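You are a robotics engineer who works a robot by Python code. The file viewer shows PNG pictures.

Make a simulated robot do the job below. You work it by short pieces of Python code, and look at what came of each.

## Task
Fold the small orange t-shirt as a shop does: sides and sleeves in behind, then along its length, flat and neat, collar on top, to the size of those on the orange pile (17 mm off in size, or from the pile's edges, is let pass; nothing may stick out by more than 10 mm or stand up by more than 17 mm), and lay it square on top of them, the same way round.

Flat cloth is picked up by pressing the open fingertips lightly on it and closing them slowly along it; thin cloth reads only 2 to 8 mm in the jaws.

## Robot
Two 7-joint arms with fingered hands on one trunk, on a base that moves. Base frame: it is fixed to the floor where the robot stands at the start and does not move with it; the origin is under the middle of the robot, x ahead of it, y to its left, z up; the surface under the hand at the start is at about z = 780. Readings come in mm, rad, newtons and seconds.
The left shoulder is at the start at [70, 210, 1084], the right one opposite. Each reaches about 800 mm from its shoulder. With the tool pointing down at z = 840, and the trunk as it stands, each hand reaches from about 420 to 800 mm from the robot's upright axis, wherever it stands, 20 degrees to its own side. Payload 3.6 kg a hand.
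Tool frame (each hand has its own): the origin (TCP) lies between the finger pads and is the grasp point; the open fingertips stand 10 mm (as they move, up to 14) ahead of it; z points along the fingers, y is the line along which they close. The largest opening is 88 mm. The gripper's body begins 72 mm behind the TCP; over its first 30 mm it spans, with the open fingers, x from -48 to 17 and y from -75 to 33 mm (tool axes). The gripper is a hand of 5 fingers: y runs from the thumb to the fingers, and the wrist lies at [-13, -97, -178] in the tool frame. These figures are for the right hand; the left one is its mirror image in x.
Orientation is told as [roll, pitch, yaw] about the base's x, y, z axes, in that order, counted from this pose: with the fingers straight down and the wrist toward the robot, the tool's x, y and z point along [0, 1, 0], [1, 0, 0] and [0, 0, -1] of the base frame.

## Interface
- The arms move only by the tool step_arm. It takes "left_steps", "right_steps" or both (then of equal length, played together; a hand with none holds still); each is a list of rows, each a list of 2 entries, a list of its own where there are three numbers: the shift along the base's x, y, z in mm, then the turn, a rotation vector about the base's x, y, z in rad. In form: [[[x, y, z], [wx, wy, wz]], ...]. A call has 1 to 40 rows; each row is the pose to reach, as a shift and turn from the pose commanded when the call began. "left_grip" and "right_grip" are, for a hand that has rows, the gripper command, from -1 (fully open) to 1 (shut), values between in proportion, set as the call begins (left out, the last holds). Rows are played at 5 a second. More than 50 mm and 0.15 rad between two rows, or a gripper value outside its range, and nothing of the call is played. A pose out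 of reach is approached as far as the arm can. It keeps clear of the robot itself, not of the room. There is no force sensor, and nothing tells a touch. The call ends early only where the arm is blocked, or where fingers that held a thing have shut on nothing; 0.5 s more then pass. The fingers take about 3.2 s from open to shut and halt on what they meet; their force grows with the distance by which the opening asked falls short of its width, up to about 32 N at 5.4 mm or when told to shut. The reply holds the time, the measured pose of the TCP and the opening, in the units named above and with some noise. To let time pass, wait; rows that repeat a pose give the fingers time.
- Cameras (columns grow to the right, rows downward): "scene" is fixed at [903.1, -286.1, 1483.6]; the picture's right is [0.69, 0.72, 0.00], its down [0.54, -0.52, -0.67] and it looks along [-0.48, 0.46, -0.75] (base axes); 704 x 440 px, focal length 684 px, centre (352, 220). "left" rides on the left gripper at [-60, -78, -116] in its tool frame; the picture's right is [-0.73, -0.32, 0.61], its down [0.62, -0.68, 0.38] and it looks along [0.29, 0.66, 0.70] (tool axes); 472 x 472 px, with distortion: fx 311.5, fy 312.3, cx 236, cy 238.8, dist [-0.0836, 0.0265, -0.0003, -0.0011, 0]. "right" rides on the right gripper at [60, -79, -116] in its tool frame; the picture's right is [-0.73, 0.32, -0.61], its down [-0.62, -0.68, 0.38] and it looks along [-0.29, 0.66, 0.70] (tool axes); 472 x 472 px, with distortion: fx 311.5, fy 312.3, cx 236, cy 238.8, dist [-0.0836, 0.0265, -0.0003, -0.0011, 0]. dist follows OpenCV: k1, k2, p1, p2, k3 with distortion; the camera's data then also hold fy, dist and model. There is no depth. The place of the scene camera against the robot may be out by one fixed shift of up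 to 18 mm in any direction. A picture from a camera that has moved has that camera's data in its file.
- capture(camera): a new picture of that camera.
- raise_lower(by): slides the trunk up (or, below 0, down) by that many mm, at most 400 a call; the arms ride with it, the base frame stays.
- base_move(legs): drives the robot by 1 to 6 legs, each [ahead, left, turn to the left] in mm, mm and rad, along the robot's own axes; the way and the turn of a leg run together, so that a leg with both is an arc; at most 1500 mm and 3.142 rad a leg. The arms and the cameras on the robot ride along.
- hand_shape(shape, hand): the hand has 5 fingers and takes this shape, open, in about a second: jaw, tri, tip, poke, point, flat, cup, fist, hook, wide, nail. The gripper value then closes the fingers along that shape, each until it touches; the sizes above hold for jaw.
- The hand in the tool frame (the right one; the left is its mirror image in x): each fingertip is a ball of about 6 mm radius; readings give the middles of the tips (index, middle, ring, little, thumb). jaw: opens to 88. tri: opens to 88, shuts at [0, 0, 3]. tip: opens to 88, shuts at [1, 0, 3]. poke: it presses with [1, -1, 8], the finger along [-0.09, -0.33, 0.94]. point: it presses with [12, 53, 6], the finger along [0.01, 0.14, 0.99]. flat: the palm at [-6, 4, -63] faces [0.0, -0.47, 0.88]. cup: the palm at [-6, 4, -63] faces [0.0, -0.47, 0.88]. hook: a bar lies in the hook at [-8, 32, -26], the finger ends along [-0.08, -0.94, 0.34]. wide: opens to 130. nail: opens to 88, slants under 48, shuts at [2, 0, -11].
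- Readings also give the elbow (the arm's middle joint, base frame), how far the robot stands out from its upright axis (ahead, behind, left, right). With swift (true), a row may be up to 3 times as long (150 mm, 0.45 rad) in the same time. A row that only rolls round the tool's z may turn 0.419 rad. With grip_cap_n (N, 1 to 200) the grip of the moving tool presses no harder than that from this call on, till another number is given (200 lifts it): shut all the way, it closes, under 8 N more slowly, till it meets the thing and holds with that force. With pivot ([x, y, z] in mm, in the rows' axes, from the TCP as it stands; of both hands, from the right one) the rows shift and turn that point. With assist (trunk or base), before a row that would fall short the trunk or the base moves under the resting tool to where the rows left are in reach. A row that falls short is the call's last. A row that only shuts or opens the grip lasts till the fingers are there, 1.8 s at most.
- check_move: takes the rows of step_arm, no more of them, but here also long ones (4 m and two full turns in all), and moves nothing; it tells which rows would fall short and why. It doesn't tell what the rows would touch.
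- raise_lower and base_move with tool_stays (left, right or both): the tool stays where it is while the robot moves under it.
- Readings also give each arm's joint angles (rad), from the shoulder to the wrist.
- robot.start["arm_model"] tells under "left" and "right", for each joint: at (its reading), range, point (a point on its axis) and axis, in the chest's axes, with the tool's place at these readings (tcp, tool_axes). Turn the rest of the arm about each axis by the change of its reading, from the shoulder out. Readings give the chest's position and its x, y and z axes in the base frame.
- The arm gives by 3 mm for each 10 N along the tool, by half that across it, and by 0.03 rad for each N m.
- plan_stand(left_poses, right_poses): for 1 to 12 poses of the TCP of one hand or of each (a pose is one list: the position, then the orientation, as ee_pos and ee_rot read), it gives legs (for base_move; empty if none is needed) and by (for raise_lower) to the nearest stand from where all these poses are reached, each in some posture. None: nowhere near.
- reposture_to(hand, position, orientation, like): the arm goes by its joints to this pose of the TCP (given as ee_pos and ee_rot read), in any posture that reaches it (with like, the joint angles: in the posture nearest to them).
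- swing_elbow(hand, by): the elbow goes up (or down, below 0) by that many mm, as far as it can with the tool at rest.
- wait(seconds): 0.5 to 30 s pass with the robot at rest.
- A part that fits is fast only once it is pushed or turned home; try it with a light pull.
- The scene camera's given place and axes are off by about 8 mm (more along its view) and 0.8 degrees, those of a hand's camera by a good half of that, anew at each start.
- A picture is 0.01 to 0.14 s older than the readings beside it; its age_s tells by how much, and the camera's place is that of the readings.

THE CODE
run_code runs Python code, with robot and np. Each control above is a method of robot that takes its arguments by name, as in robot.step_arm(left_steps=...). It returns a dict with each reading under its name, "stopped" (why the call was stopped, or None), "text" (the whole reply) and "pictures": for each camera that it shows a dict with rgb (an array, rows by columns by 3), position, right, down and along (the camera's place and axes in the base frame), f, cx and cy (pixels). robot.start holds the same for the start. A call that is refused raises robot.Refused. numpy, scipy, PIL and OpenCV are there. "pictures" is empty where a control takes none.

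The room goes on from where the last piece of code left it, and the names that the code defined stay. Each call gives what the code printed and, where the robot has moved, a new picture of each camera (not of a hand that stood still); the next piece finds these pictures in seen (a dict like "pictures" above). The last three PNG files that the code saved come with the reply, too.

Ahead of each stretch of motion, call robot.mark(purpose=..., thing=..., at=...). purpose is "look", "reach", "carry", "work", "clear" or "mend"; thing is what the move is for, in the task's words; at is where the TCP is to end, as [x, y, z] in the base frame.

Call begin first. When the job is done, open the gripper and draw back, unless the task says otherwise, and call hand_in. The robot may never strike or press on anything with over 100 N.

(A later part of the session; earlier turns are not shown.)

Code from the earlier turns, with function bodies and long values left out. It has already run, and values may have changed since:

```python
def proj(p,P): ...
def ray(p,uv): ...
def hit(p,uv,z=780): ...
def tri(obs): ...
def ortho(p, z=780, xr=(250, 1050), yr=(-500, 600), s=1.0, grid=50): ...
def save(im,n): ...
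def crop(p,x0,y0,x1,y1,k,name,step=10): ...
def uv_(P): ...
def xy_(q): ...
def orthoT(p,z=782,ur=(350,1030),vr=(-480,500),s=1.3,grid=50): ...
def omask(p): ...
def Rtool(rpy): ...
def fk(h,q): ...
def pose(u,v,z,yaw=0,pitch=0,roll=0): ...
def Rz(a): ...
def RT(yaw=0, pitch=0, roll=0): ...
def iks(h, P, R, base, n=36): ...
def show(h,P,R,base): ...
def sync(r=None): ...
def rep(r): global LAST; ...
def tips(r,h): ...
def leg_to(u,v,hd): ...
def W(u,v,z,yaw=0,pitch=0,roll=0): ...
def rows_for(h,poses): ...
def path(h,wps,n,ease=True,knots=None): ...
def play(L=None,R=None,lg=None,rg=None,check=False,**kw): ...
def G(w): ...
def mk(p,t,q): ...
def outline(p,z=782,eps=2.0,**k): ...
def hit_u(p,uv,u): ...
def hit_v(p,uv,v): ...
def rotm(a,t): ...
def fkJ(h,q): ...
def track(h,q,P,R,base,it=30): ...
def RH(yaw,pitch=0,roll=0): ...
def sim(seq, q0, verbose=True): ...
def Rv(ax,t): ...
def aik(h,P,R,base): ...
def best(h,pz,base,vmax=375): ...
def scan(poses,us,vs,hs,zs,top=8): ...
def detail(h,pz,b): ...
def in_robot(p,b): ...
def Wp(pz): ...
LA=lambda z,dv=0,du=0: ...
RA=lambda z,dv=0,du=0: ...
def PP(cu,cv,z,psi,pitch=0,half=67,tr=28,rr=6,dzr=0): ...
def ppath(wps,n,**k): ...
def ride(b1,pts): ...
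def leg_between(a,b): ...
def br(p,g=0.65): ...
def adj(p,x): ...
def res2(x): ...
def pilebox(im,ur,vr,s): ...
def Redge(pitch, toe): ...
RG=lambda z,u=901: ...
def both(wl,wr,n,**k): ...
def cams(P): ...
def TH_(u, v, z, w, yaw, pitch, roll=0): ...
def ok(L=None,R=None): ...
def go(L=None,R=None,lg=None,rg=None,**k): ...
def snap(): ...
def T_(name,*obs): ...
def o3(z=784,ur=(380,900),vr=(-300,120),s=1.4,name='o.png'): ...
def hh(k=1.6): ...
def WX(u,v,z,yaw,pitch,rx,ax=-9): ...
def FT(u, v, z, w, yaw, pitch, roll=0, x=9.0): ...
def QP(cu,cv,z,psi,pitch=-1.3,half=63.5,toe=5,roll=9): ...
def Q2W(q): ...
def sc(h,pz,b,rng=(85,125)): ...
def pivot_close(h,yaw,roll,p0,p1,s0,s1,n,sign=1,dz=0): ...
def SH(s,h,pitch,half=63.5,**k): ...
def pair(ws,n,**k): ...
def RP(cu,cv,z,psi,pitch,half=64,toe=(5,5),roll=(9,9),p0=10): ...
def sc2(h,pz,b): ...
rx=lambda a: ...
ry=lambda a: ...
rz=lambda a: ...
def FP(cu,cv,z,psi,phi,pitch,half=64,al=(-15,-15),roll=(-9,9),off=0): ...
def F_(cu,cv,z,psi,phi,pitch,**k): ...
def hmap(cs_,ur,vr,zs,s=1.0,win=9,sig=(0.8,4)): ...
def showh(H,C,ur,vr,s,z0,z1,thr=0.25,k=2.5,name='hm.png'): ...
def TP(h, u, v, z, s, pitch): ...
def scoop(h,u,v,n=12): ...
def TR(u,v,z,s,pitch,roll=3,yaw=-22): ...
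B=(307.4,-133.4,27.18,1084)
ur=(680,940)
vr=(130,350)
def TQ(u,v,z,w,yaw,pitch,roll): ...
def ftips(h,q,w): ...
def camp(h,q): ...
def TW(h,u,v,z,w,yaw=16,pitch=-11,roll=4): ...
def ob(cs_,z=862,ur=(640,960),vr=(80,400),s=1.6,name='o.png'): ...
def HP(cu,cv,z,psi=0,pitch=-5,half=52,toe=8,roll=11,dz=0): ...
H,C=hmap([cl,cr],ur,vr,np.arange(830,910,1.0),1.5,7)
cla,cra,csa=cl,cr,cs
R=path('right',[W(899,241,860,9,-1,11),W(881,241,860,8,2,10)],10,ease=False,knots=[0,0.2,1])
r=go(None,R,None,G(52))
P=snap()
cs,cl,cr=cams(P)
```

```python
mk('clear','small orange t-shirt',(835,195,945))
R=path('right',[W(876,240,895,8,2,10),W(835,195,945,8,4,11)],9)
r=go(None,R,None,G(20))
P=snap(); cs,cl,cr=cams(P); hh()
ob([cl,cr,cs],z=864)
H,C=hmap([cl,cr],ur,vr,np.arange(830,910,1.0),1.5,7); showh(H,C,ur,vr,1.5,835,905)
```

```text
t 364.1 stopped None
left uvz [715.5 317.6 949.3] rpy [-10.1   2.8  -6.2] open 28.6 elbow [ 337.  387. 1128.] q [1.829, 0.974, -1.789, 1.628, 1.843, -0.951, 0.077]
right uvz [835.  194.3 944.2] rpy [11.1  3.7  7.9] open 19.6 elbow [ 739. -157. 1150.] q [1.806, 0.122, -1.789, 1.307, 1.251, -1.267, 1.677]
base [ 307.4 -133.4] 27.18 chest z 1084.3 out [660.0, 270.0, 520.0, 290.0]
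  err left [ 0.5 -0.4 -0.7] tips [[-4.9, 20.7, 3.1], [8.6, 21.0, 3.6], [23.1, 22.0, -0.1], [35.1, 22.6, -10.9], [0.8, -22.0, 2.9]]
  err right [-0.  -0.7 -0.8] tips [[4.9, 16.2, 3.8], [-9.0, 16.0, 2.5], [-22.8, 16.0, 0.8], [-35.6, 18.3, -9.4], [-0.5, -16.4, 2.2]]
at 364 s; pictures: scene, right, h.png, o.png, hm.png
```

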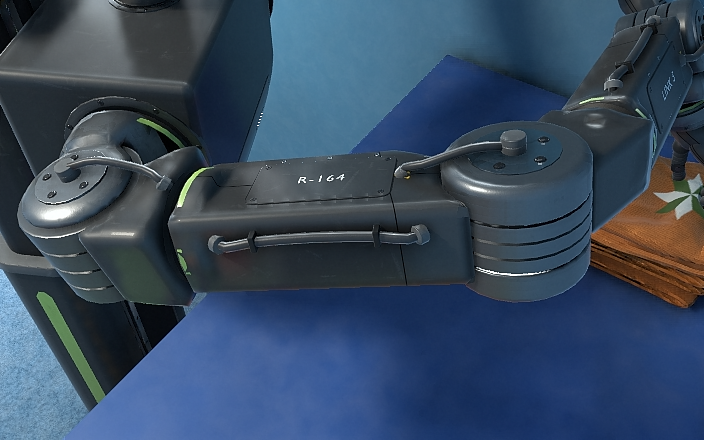

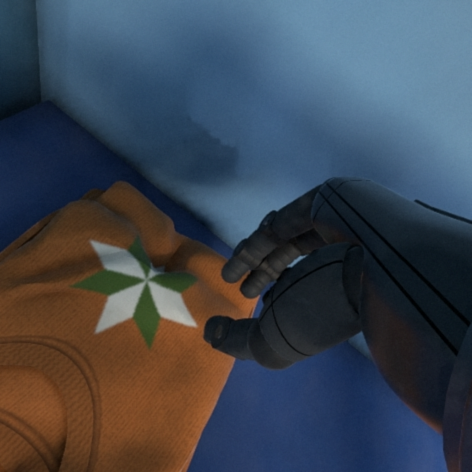

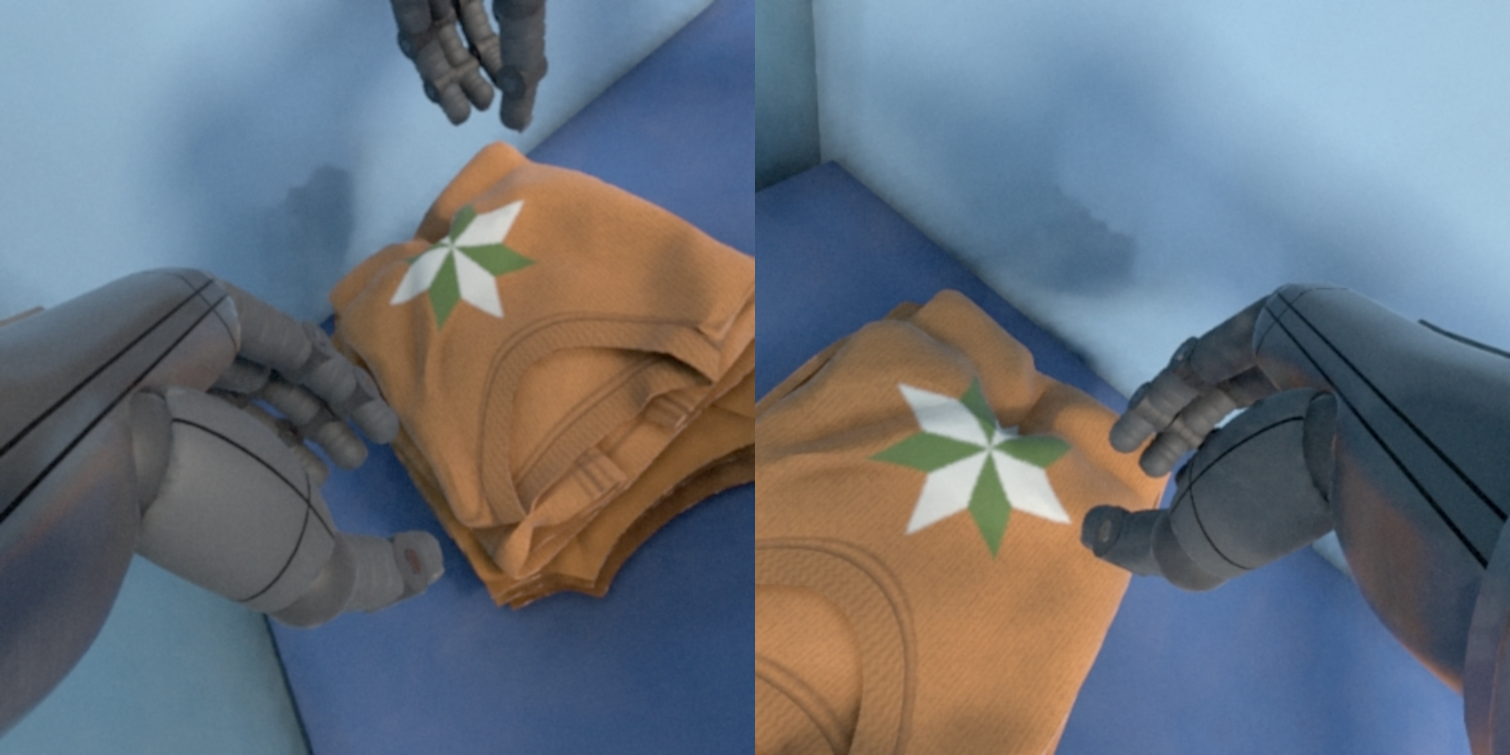

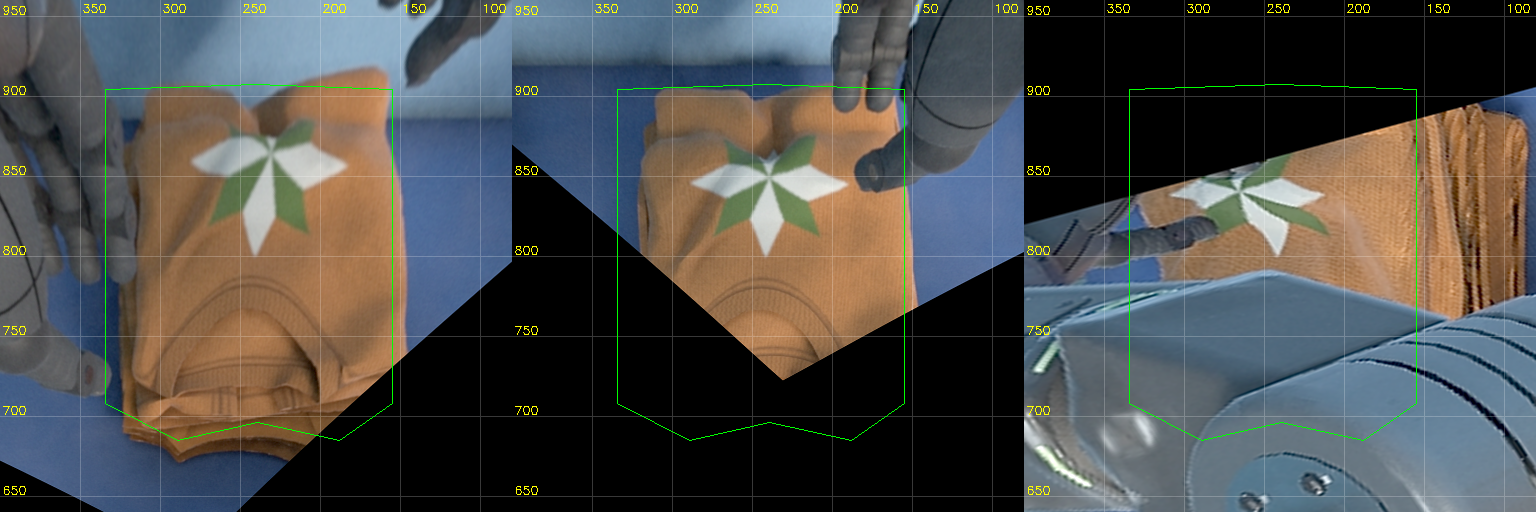

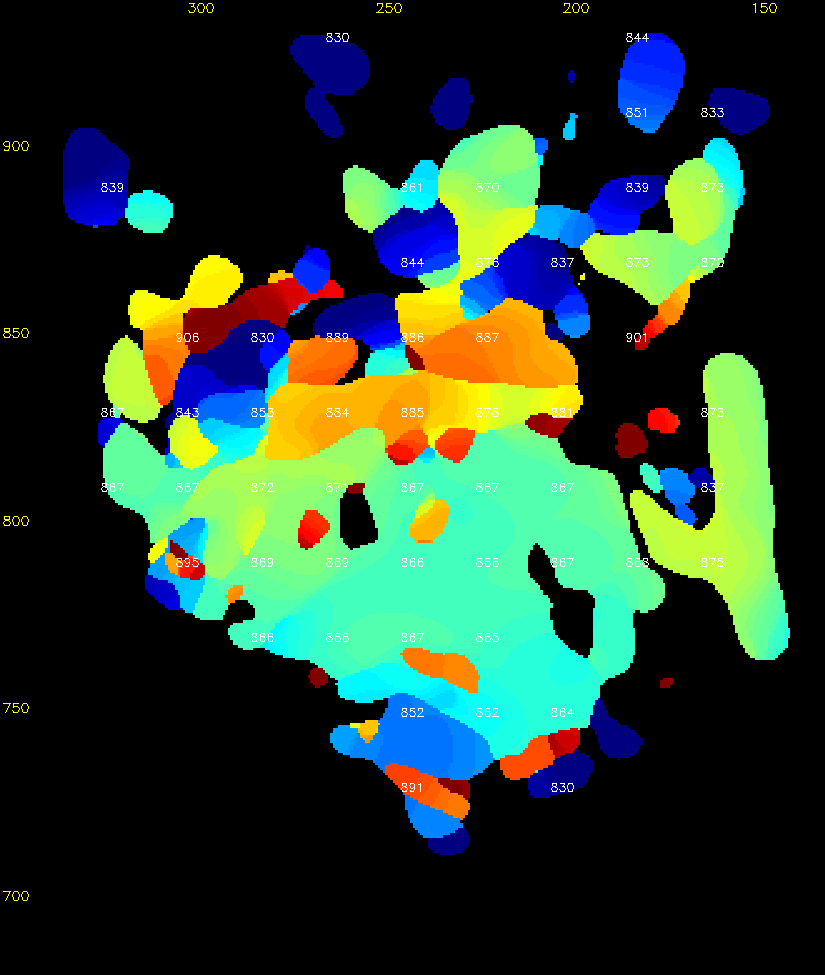

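```python
SK=dict(half=49,toe=18,roll=6)
for cu,z in ((785,863),(740,862),(690,862)):
    a,b=QP(cu,236,z,0,3,**SK); print(cu,camp('left',a).round(0),camp('right',b).round(0),ftips('left',a,16).round(0).tolist(),ftips('right',b,16).round(0).tolist()); detail('left',a,B); detail('right',b,B)
mk('reach','small orange t-shirt',(780,236,864))
L,R=pair([HP(780,236,905,0,3,**SK),HP(780,236,864,0,3,**SK)],9)
r=go(L,R,G(16),G(16))
P=snap(); csa,cla,cra=cams(P)
mk('mend','small orange t-shirt',(756,238,864))
L,R=pair([HP(756,238,864,0,3,**SK)],6)
r=go(L,R)
P=snap(); cs,cl,cr=cams(P); hh()
print(tips(r,'left').round(1)); print(tips(r,'right').round(1))
ob([cla,cl,cr],z=862)
```

```text
785 [702. 262. 989.] [702. 210. 989.] [[797.0, 276.0, 860.0], [801.0, 290.0, 858.0], [805.0, 302.0, 860.0], [811.0, 315.0, 869.0], [771.0, 289.0, 862.0]] [[797.0, 196.0, 860.0], [801.0, 182.0, 858.0], [805.0, 170.0, 860.0], [811.0, 157.0, 869.0], [771.0, 183.0, 862.0]]
   left d=511 best 0.62@105 ok (np.int64(60), np.int64(130)) m110 0.56 q110 [ 1.7  0.6 -2.   1.3  2.1 -0.7 -0.3] elbow v max 353 @110 347
   right d=489 best 0.41@125 ok (np.int64(100), np.int64(150)) m110 0.24 q110 [ 1.7  0.1 -1.9  1.4  1.1 -1.2  1.7] 
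740 [657. 262. 988.] [657. 210. 988.] [[752.0, 276.0, 859.0], [756.0, 290.0, 857.0], [760.0, 302.0, 859.0], [766.0, 315.0, 868.0], [726.0, 289.0, 861.0]] [[752.0, 196.0, 859.0], [756.0, 182.0, 857.0], [760.0, 170.0, 859.0], [766.0, 157.0, 868.0], [726.0, 183.0, 861.0]]
   left d=473 best 0.63@105 ok (np.int64(60), np.int64(125)) m110 0.51 q110 [ 1.8  0.8 -2.1  1.5  2.  -0.7 -0.2] elbow v max 373 @110 367
   right d=468 best 0.36@130 ok (np.int64(105), np.int64(155)) m110 0.17 q110 [ 1.7  0.1 -1.9  1.5  1.1 -1.2  1.8] 
690 [607. 262. 988.] [607. 210. 988.] [[702.0, 276.0, 859.0], [706.0, 290.0, 857.0], [710.0, 302.0, 859.0], [716.0, 315.0, 868.0], [676.0, 289.0, 861.0]] [[702.0, 196.0, 859.0], [706.0, 182.0, 857.0], [710.0, 170.0, 859.0], [716.0, 157.0, 868.0], [676.0, 183.0, 861.0]]
   left d=432 best 0.62@100 ok (np.int64(65), np.int64(120)) m110 0.42 q110 [ 1.9  0.9 -2.1  1.7  1.9 -0.7 -0.2] elbow v max 387 @110 380
   right d=448 best 0.30@130 ok (np.int64(115), np.int64(155)) m110 0.09 q110 [ 1.8  0.  -1.9  1.6  1.1 -1.3  2. ] 
t 366.4 stopped None
left uvz [780.2 284.1 864.2] rpy [ -6.    2.7 -18. ] open 17.3 elbow [ 415.  363. 1092.] q [1.611, 0.723, -1.772, 1.388, 1.843, -0.827, -0.19]
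right uvz [780.2 186.3 864. ] rpy [ 6.   2.8 18. ] open 16.0 elbow [ 740. -150. 1132.] q [1.749, 0.098, -1.932, 1.496, 1.14, -1.176, 1.761]
base [ 307.4 -133.4] 27.18 chest z 1087.7 out [670.0, 270.0, 460.0, 280.0]
  err left [ 0.2 -0.9  0.2] tips [[-5.2, 13.9, 3.5], [8.8, 14.0, 2.7], [22.5, 14.2, 0.4], [36.0, 16.1, -10.3], [-0.2, -13.7, 1.9]]
  err right [ 0.2 -0.7 -0. ] tips [[4.1, 13.9, 2.8], [-10.1, 14.7, 2.6], [-22.8, 13.6, 0.4], [-36.4, 15.7, -9.5], [0.0, -15.3, 3.0]]
t 368.2 stopped None
left uvz [756.4 286.5 863.6] rpy [ -6.    2.7 -18. ] open 17.2 elbow [ 393.  374. 1093.] q [1.62, 0.805, -1.778, 1.497, 1.808, -0.817, -0.154]
right uvz [756.5 188.9 864.3] rpy [ 6.   2.9 18. ] open 17.2 elbow [ 736. -144. 1134.] q [1.752, 0.075, -1.92, 1.545, 1.127, -1.216, 1.822]
base [ 307.4 -133.4] 27.18 chest z 1087.6 out [650.0, 270.0, 480.0, 270.0]
  err left [ 0.4 -0.5 -0.4] tips [[-5.2, 13.9, 3.5], [8.8, 14.0, 2.7], [22.5, 14.2, 0.4], [36.0, 16.1, -10.3], [-0.2, -13.7, 1.9]]
  err right [ 0.5 -0.1  0.3] tips [[4.1, 13.9, 2.8], [-10.1, 14.7, 2.6], [-22.8, 13.6, 0.4], [-36.4, 15.7, -9.5], [-0.4, -14.0, 1.8]]
[[767.8 277.  860. ]
 [772.2 290.3 859.3]
 [776.7 303.4 860.2]
 [783.4 316.6 869.3]
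 [743.2 290.4 862.4]]
[[768.2 197.3 861.2]
 [773.3 184.1 859.9]
 [776.3 171.5 860.8]
 [783.2 158.4 869.1]
 [743.2 184.3 863.2]]
at 368 s; pictures: scene, right, left, h.png, o.png
```

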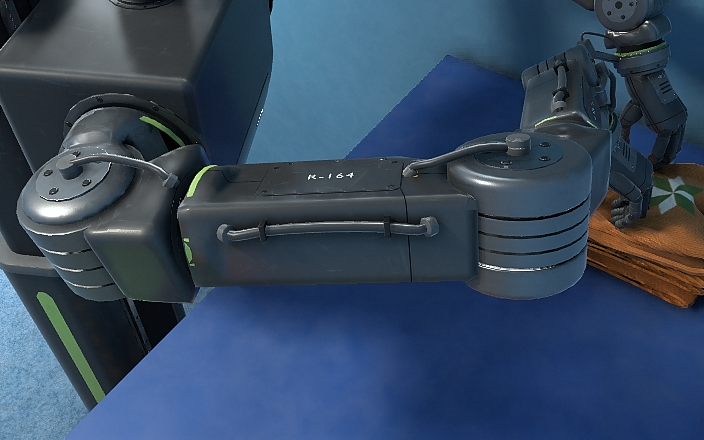

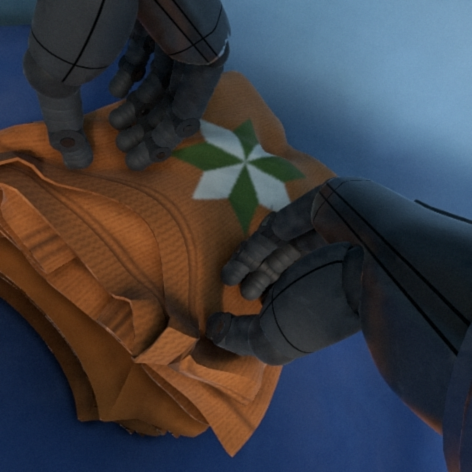

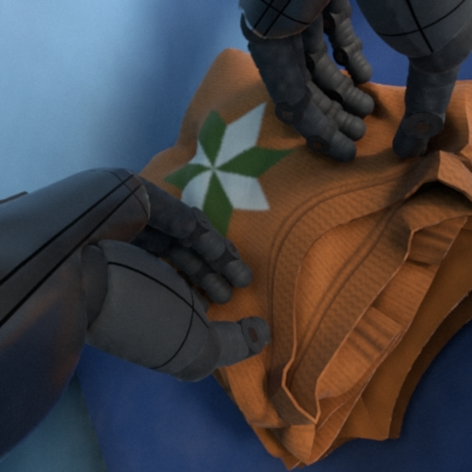

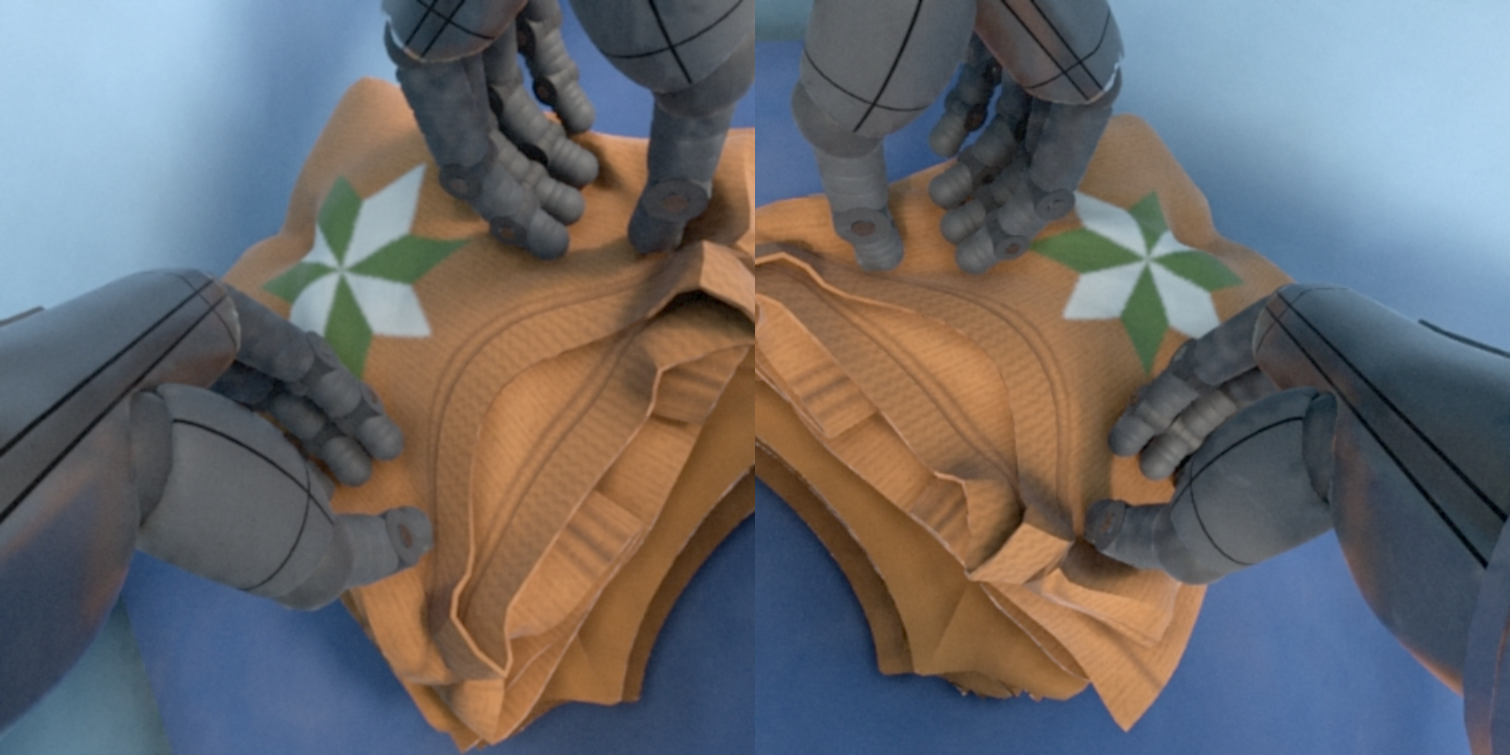

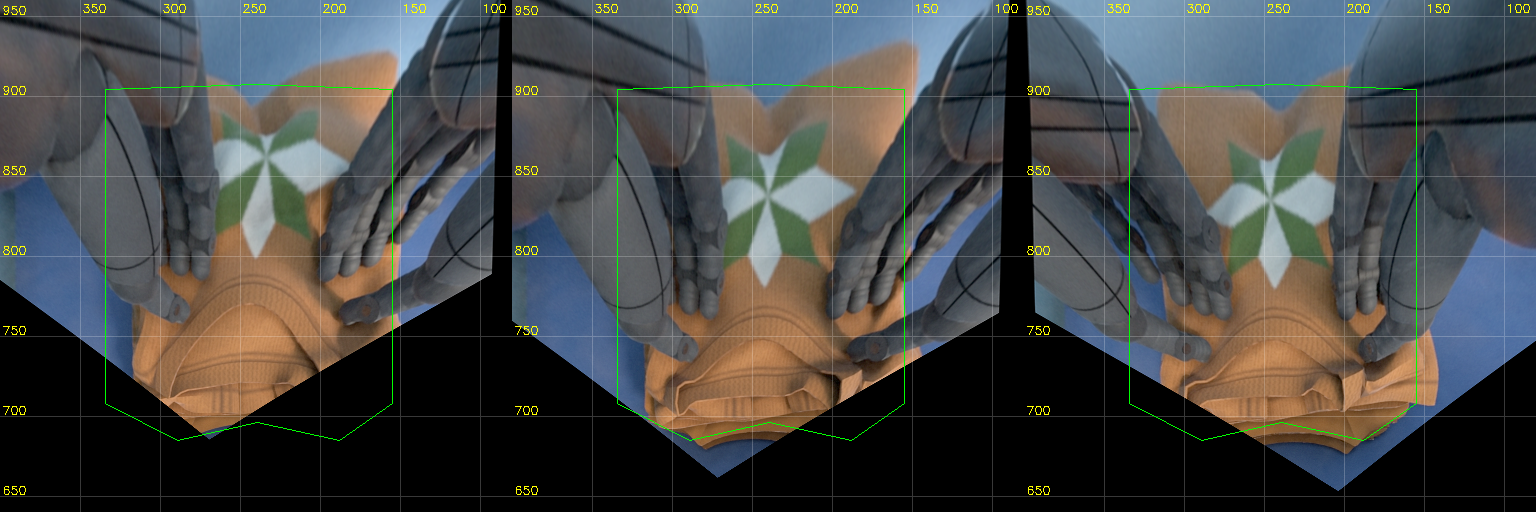

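```python
csa,cla,cra=cs,cl,cr
L,R=pair([HP(730,239,864.5,0,3,**{**SK,'half':51})],6)
r=go(L,R)
P=snap(); cs,cl,cr=cams(P); hh()
ob([cra,cl,cr],z=858)
crop(br(cs),530,100,704,320,4.5,'c.png')
```

```text
t 371.2 stopped None
left uvz [730.3 289.8 864.2] rpy [ -6.    2.7 -18. ] open 17.2 elbow [ 367.  383. 1096.] q [1.663, 0.888, -1.819, 1.606, 1.799, -0.806, -0.129]
right uvz [730.5 187.7 864.2] rpy [ 6.   2.9 18. ] open 16.7 elbow [ 731. -138. 1139.] q [1.785, 0.051, -1.929, 1.611, 1.141, -1.244, 1.899]
base [ 307.4 -133.4] 27.18 chest z 1083.3 out [630.0, 270.0, 500.0, 270.0]
  err left [ 0.3 -0.2 -0.3] tips [[-5.7, 13.4, 2.8], [8.8, 14.0, 2.7], [22.5, 14.2, 0.4], [36.0, 16.1, -10.3], [-0.2, -13.7, 1.9]]
  err right [ 0.5 -0.3 -0.3] tips [[4.1, 13.9, 2.8], [-9.3, 15.1, 4.0], [-22.8, 13.6, 0.4], [-36.4, 15.7, -9.5], [0.1, -14.4, 2.0]]
at 371 s; pictures: scene, right, left, h.png, o.png, c.png
```

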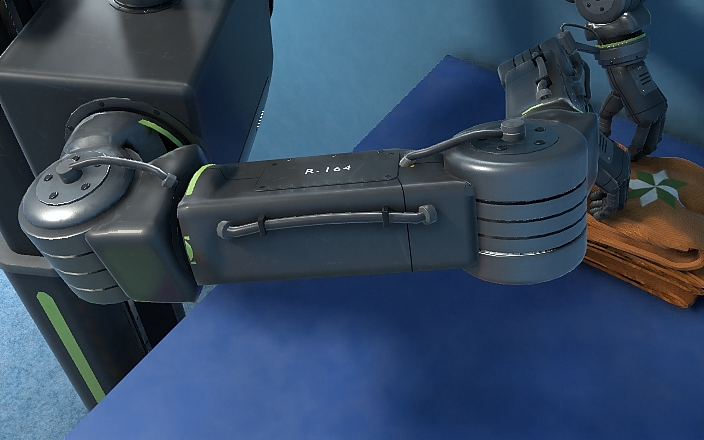

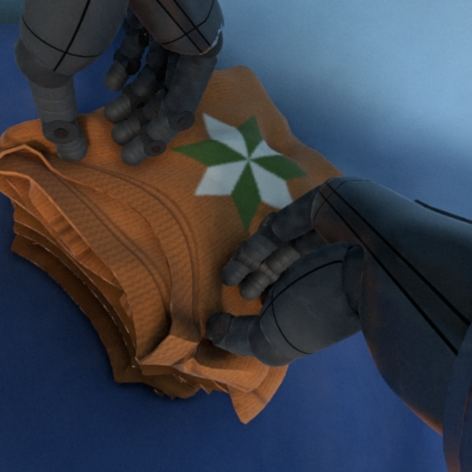

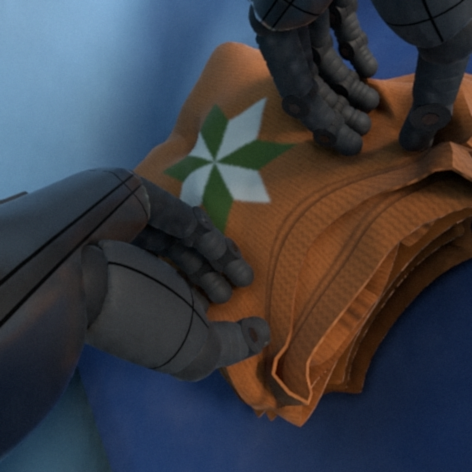

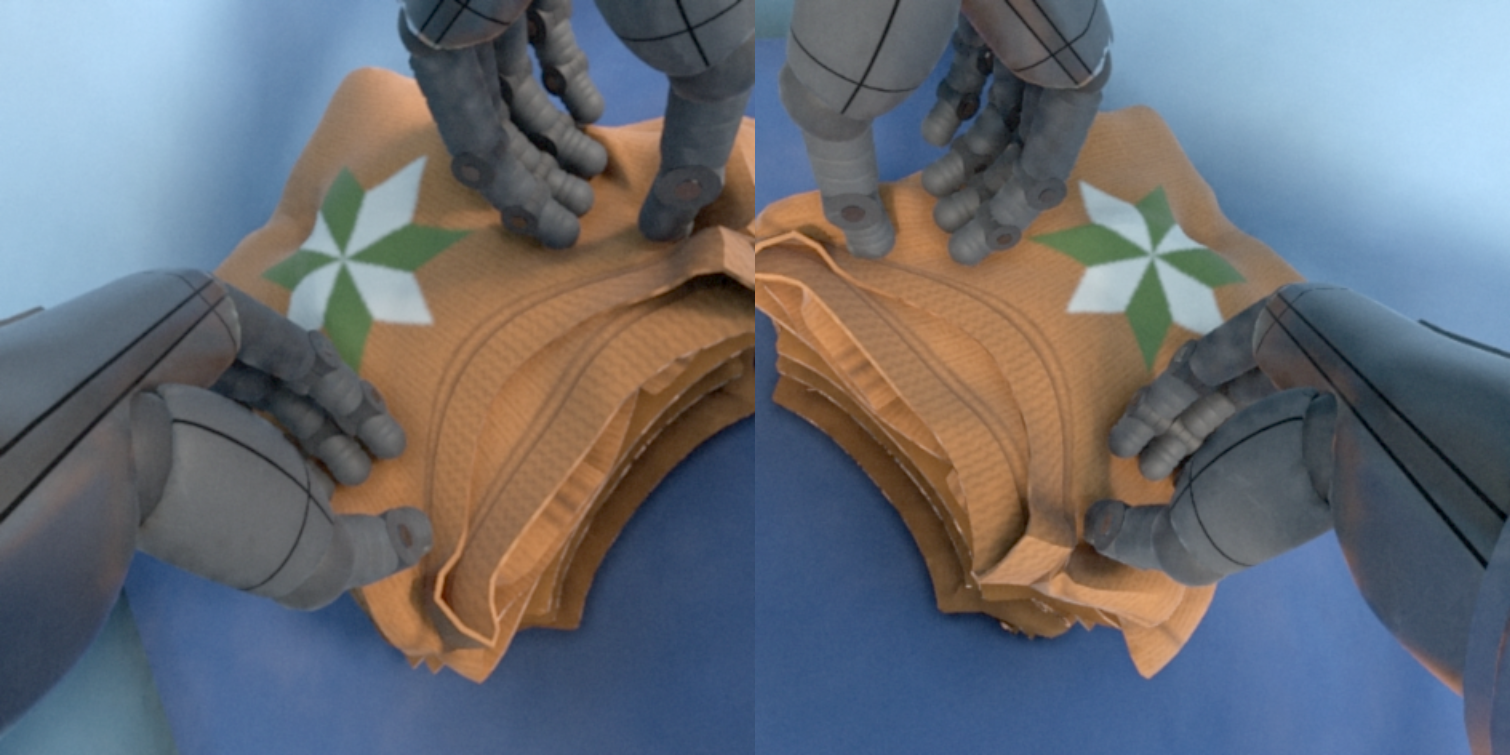

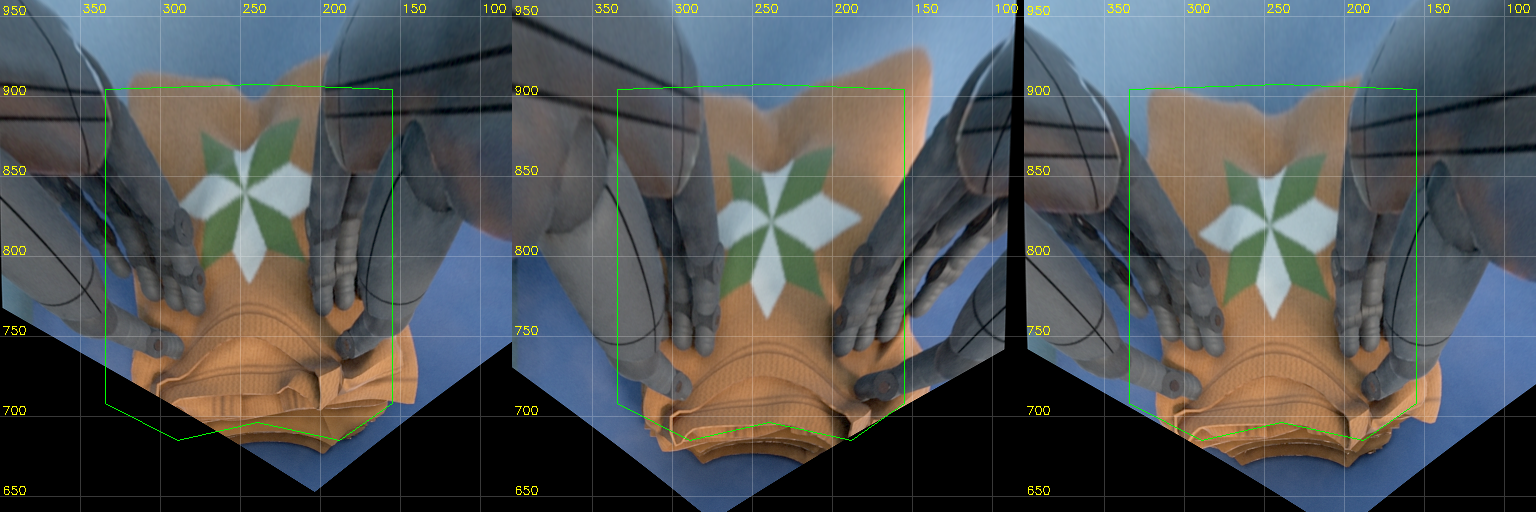

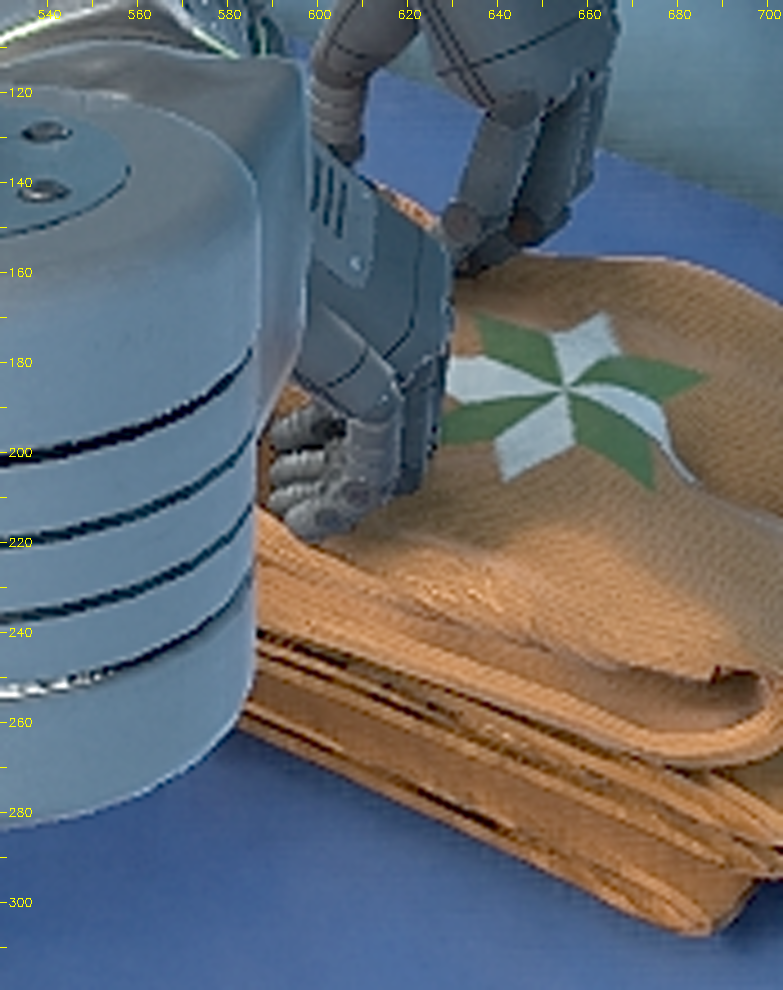

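```python
crop(br(cl),130,20,472,450,2.4,'a.png'); crop(br(cr),0,50,360,440,2.7,'b.png')
T_('star c',(cl,(214.5,162)),(cr,(248.5,160)))
T_('R tip',(cl,(485,185)),(cr,(139,365)))
T_('R junc front',(cl,(452,170)),(cr,(170,335)))
T_('L junc front',(cl,(274,373)),(cr,(25,147)))
T_('far R',(cl,(228,42)),(cs,(704,258)))
```

```text
star c [798.1 241.9 874.6] [[0.6, 0.4], [0.4, -0.4]]
R tip [677.2 197.6 870.6] [[4.1, 2.3], [3.2, -2.8]]
R junc front [690.3 198.2 874.2] [[-1.2, -0.8], [-1.0, 0.8]]
L junc front [695.5 297.3 868.8] [[-0.4, -0.5], [-0.6, 0.3]]
far R [881.  157.  876.2] [[-0.5, -0.1], [-0.3, 0.2]]
at 371 s; pictures: a.png, b.png
```

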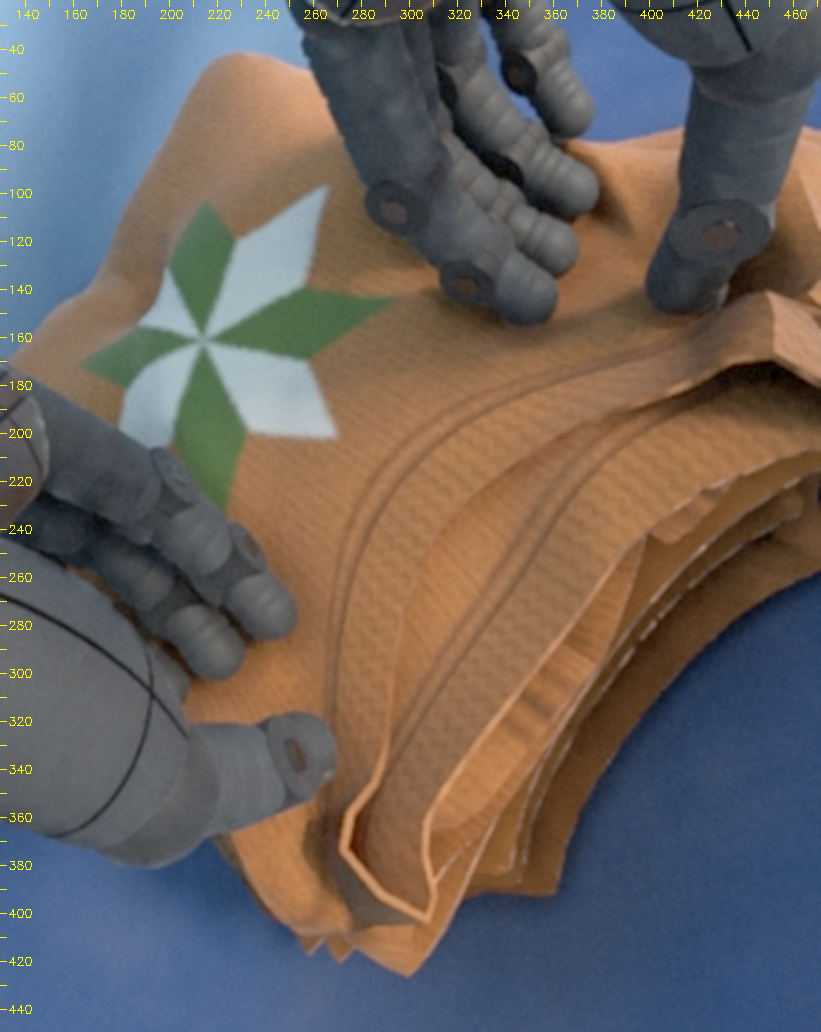

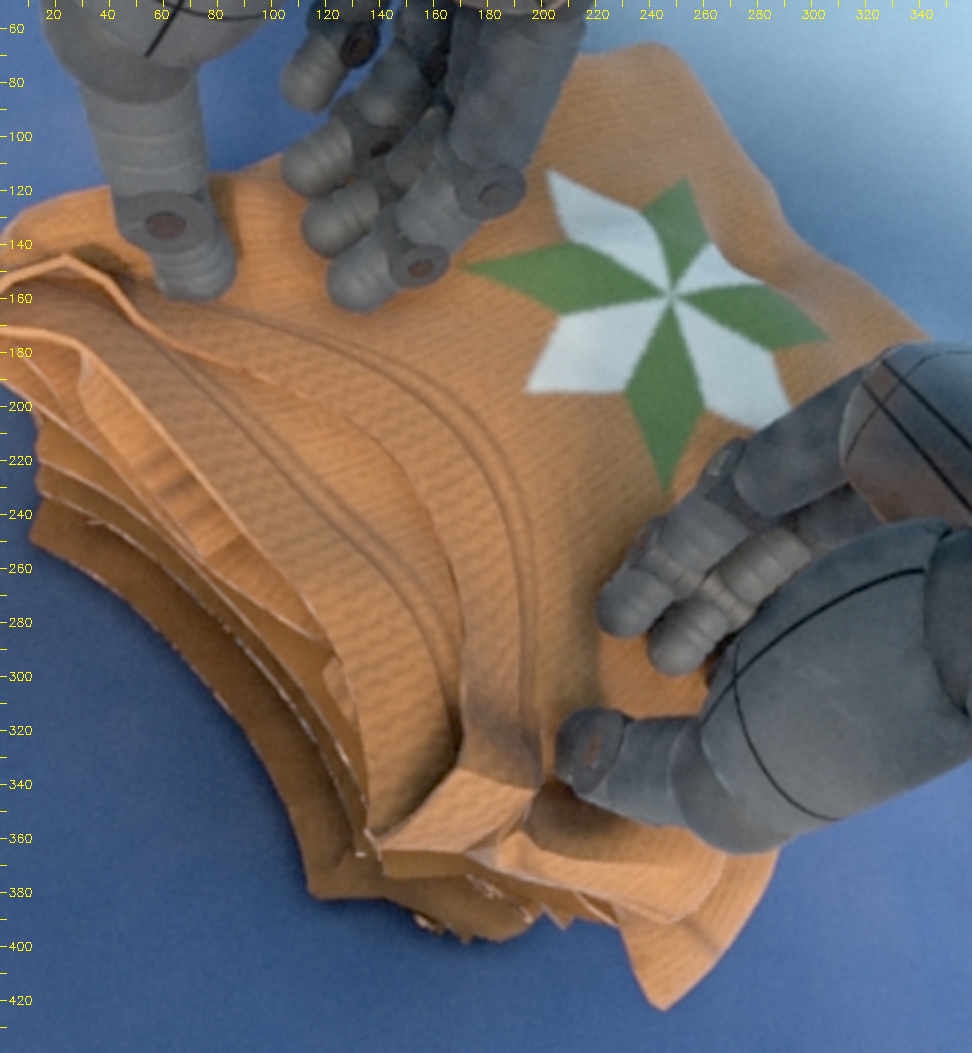

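```python
mk('mend','small orange t-shirt',(700,236,905))
L,R=pair([HP(728,238,890,0,2,half=55,toe=14,roll=8),HP(690,235,925,0,0,half=68,toe=6,roll=10)],9)
r=go(L,R,G(50),G(50))
P=snap(); cs,cl,cr=cams(P); hh()
ob([cl,cr,cs],z=858)
H,C=hmap([cl,cr],(660,940),vr,np.arange(830,910,1.0),1.5,7); showh(H,C,(660,940),vr,1.5,835,905)
```

```text
t 373.7 stopped None
left uvz [690.6 302.5 924.9] rpy [-10.1  -0.3  -6. ] open 50.0 elbow [ 307.  394. 1115.] q [1.794, 1.084, -1.81, 1.808, 1.737, -0.838, 0.161]
right uvz [690.4 166.6 924.2] rpy [10.1 -0.1  5.8] open 49.3 elbow [ 692. -134. 1228.] q [2.098, -0.024, -2.014, 1.799, 1.351, -1.265, 2.293]
base [ 307.4 -133.4] 27.18 chest z 1084.4 out [600.0, 270.0, 540.0, 270.0]
  err left [ 0.6 -0.5 -0.1] tips [[-5.5, 30.8, 3.3], [9.0, 31.7, 3.0], [22.7, 30.7, 0.1], [36.4, 33.1, -10.5], [0.4, -32.3, 1.8]]
  err right [ 0.4 -0.4 -0.8] tips [[5.9, 30.1, 1.9], [-9.8, 30.7, 3.5], [-23.0, 30.3, 0.3], [-36.0, 33.4, -9.4], [-0.1, -32.6, 3.3]]
at 374 s; pictures: scene, right, left, h.png, o.png, hm.png
```

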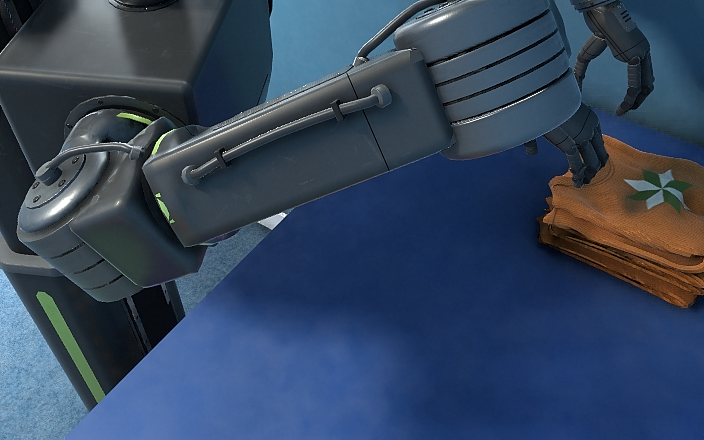

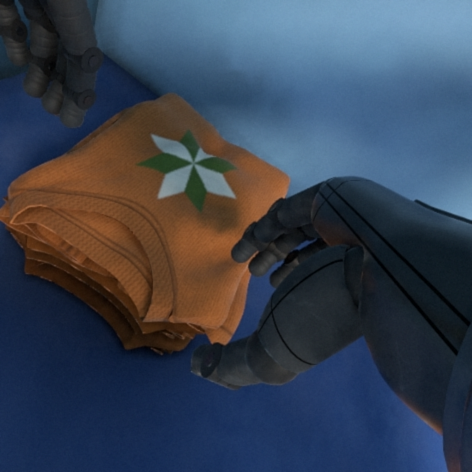

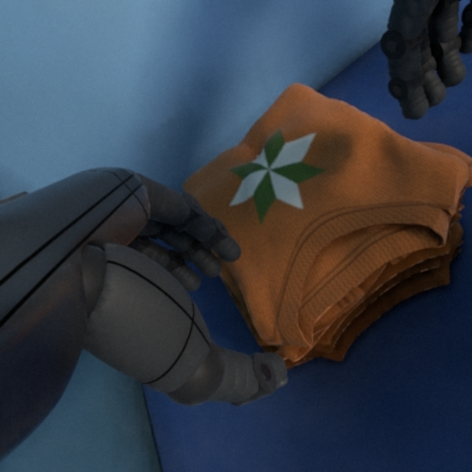

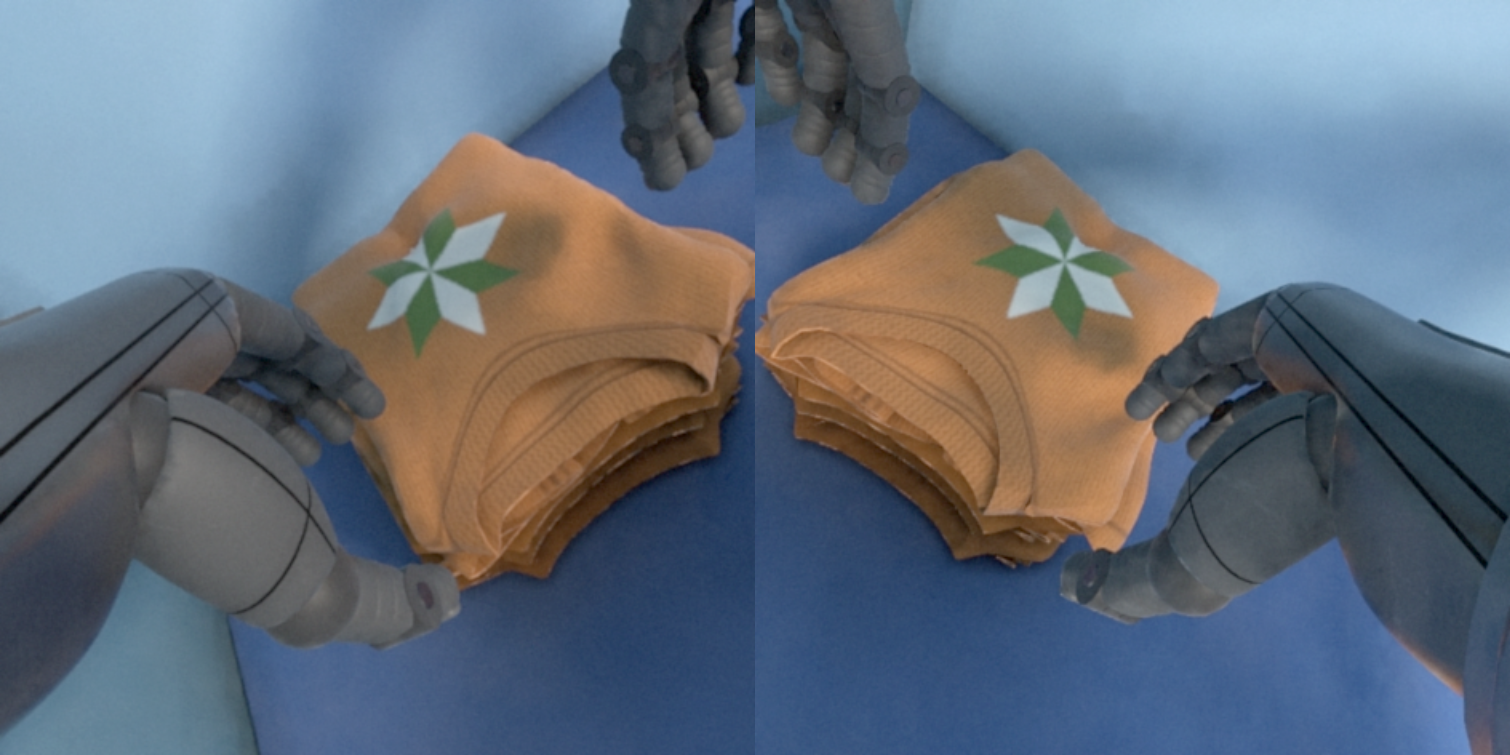

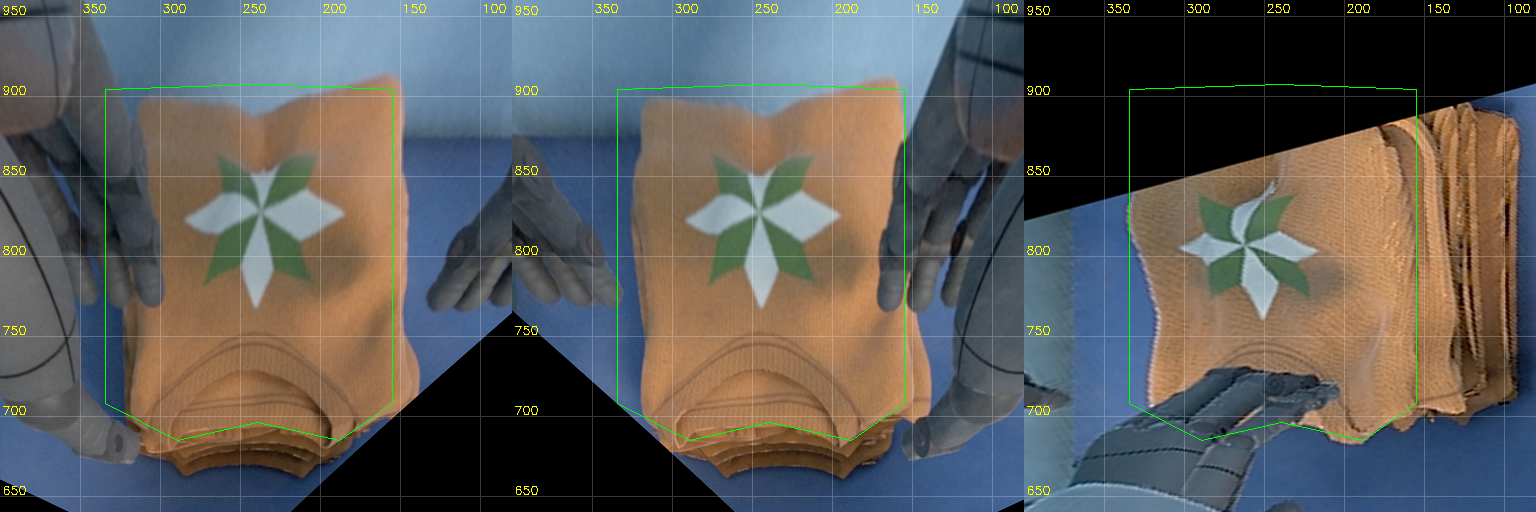

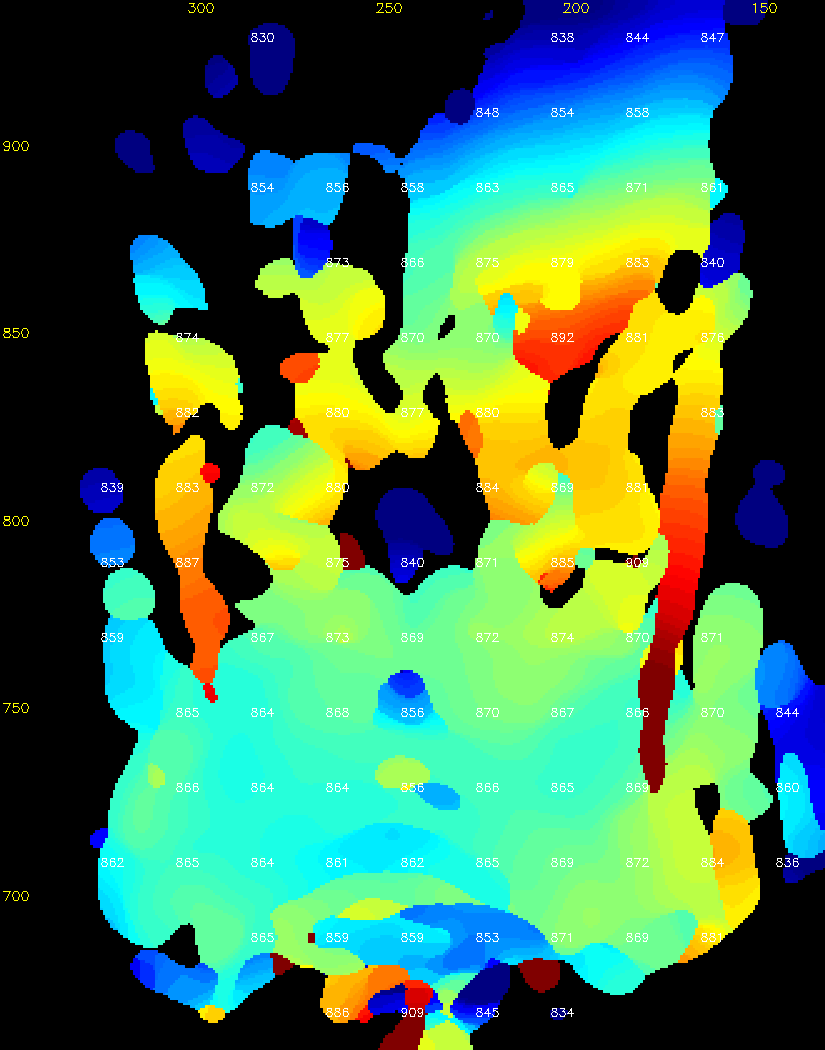

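```python
crop(br(cl),170,70,472,390,3.2,'a.png'); crop(br(cr),0,80,310,380,3.3,'b.png'); crop(br(cs),530,100,704,320,4.5,'c.png')
```

```text
at 374 s; pictures: a.png, b.png, c.png
```

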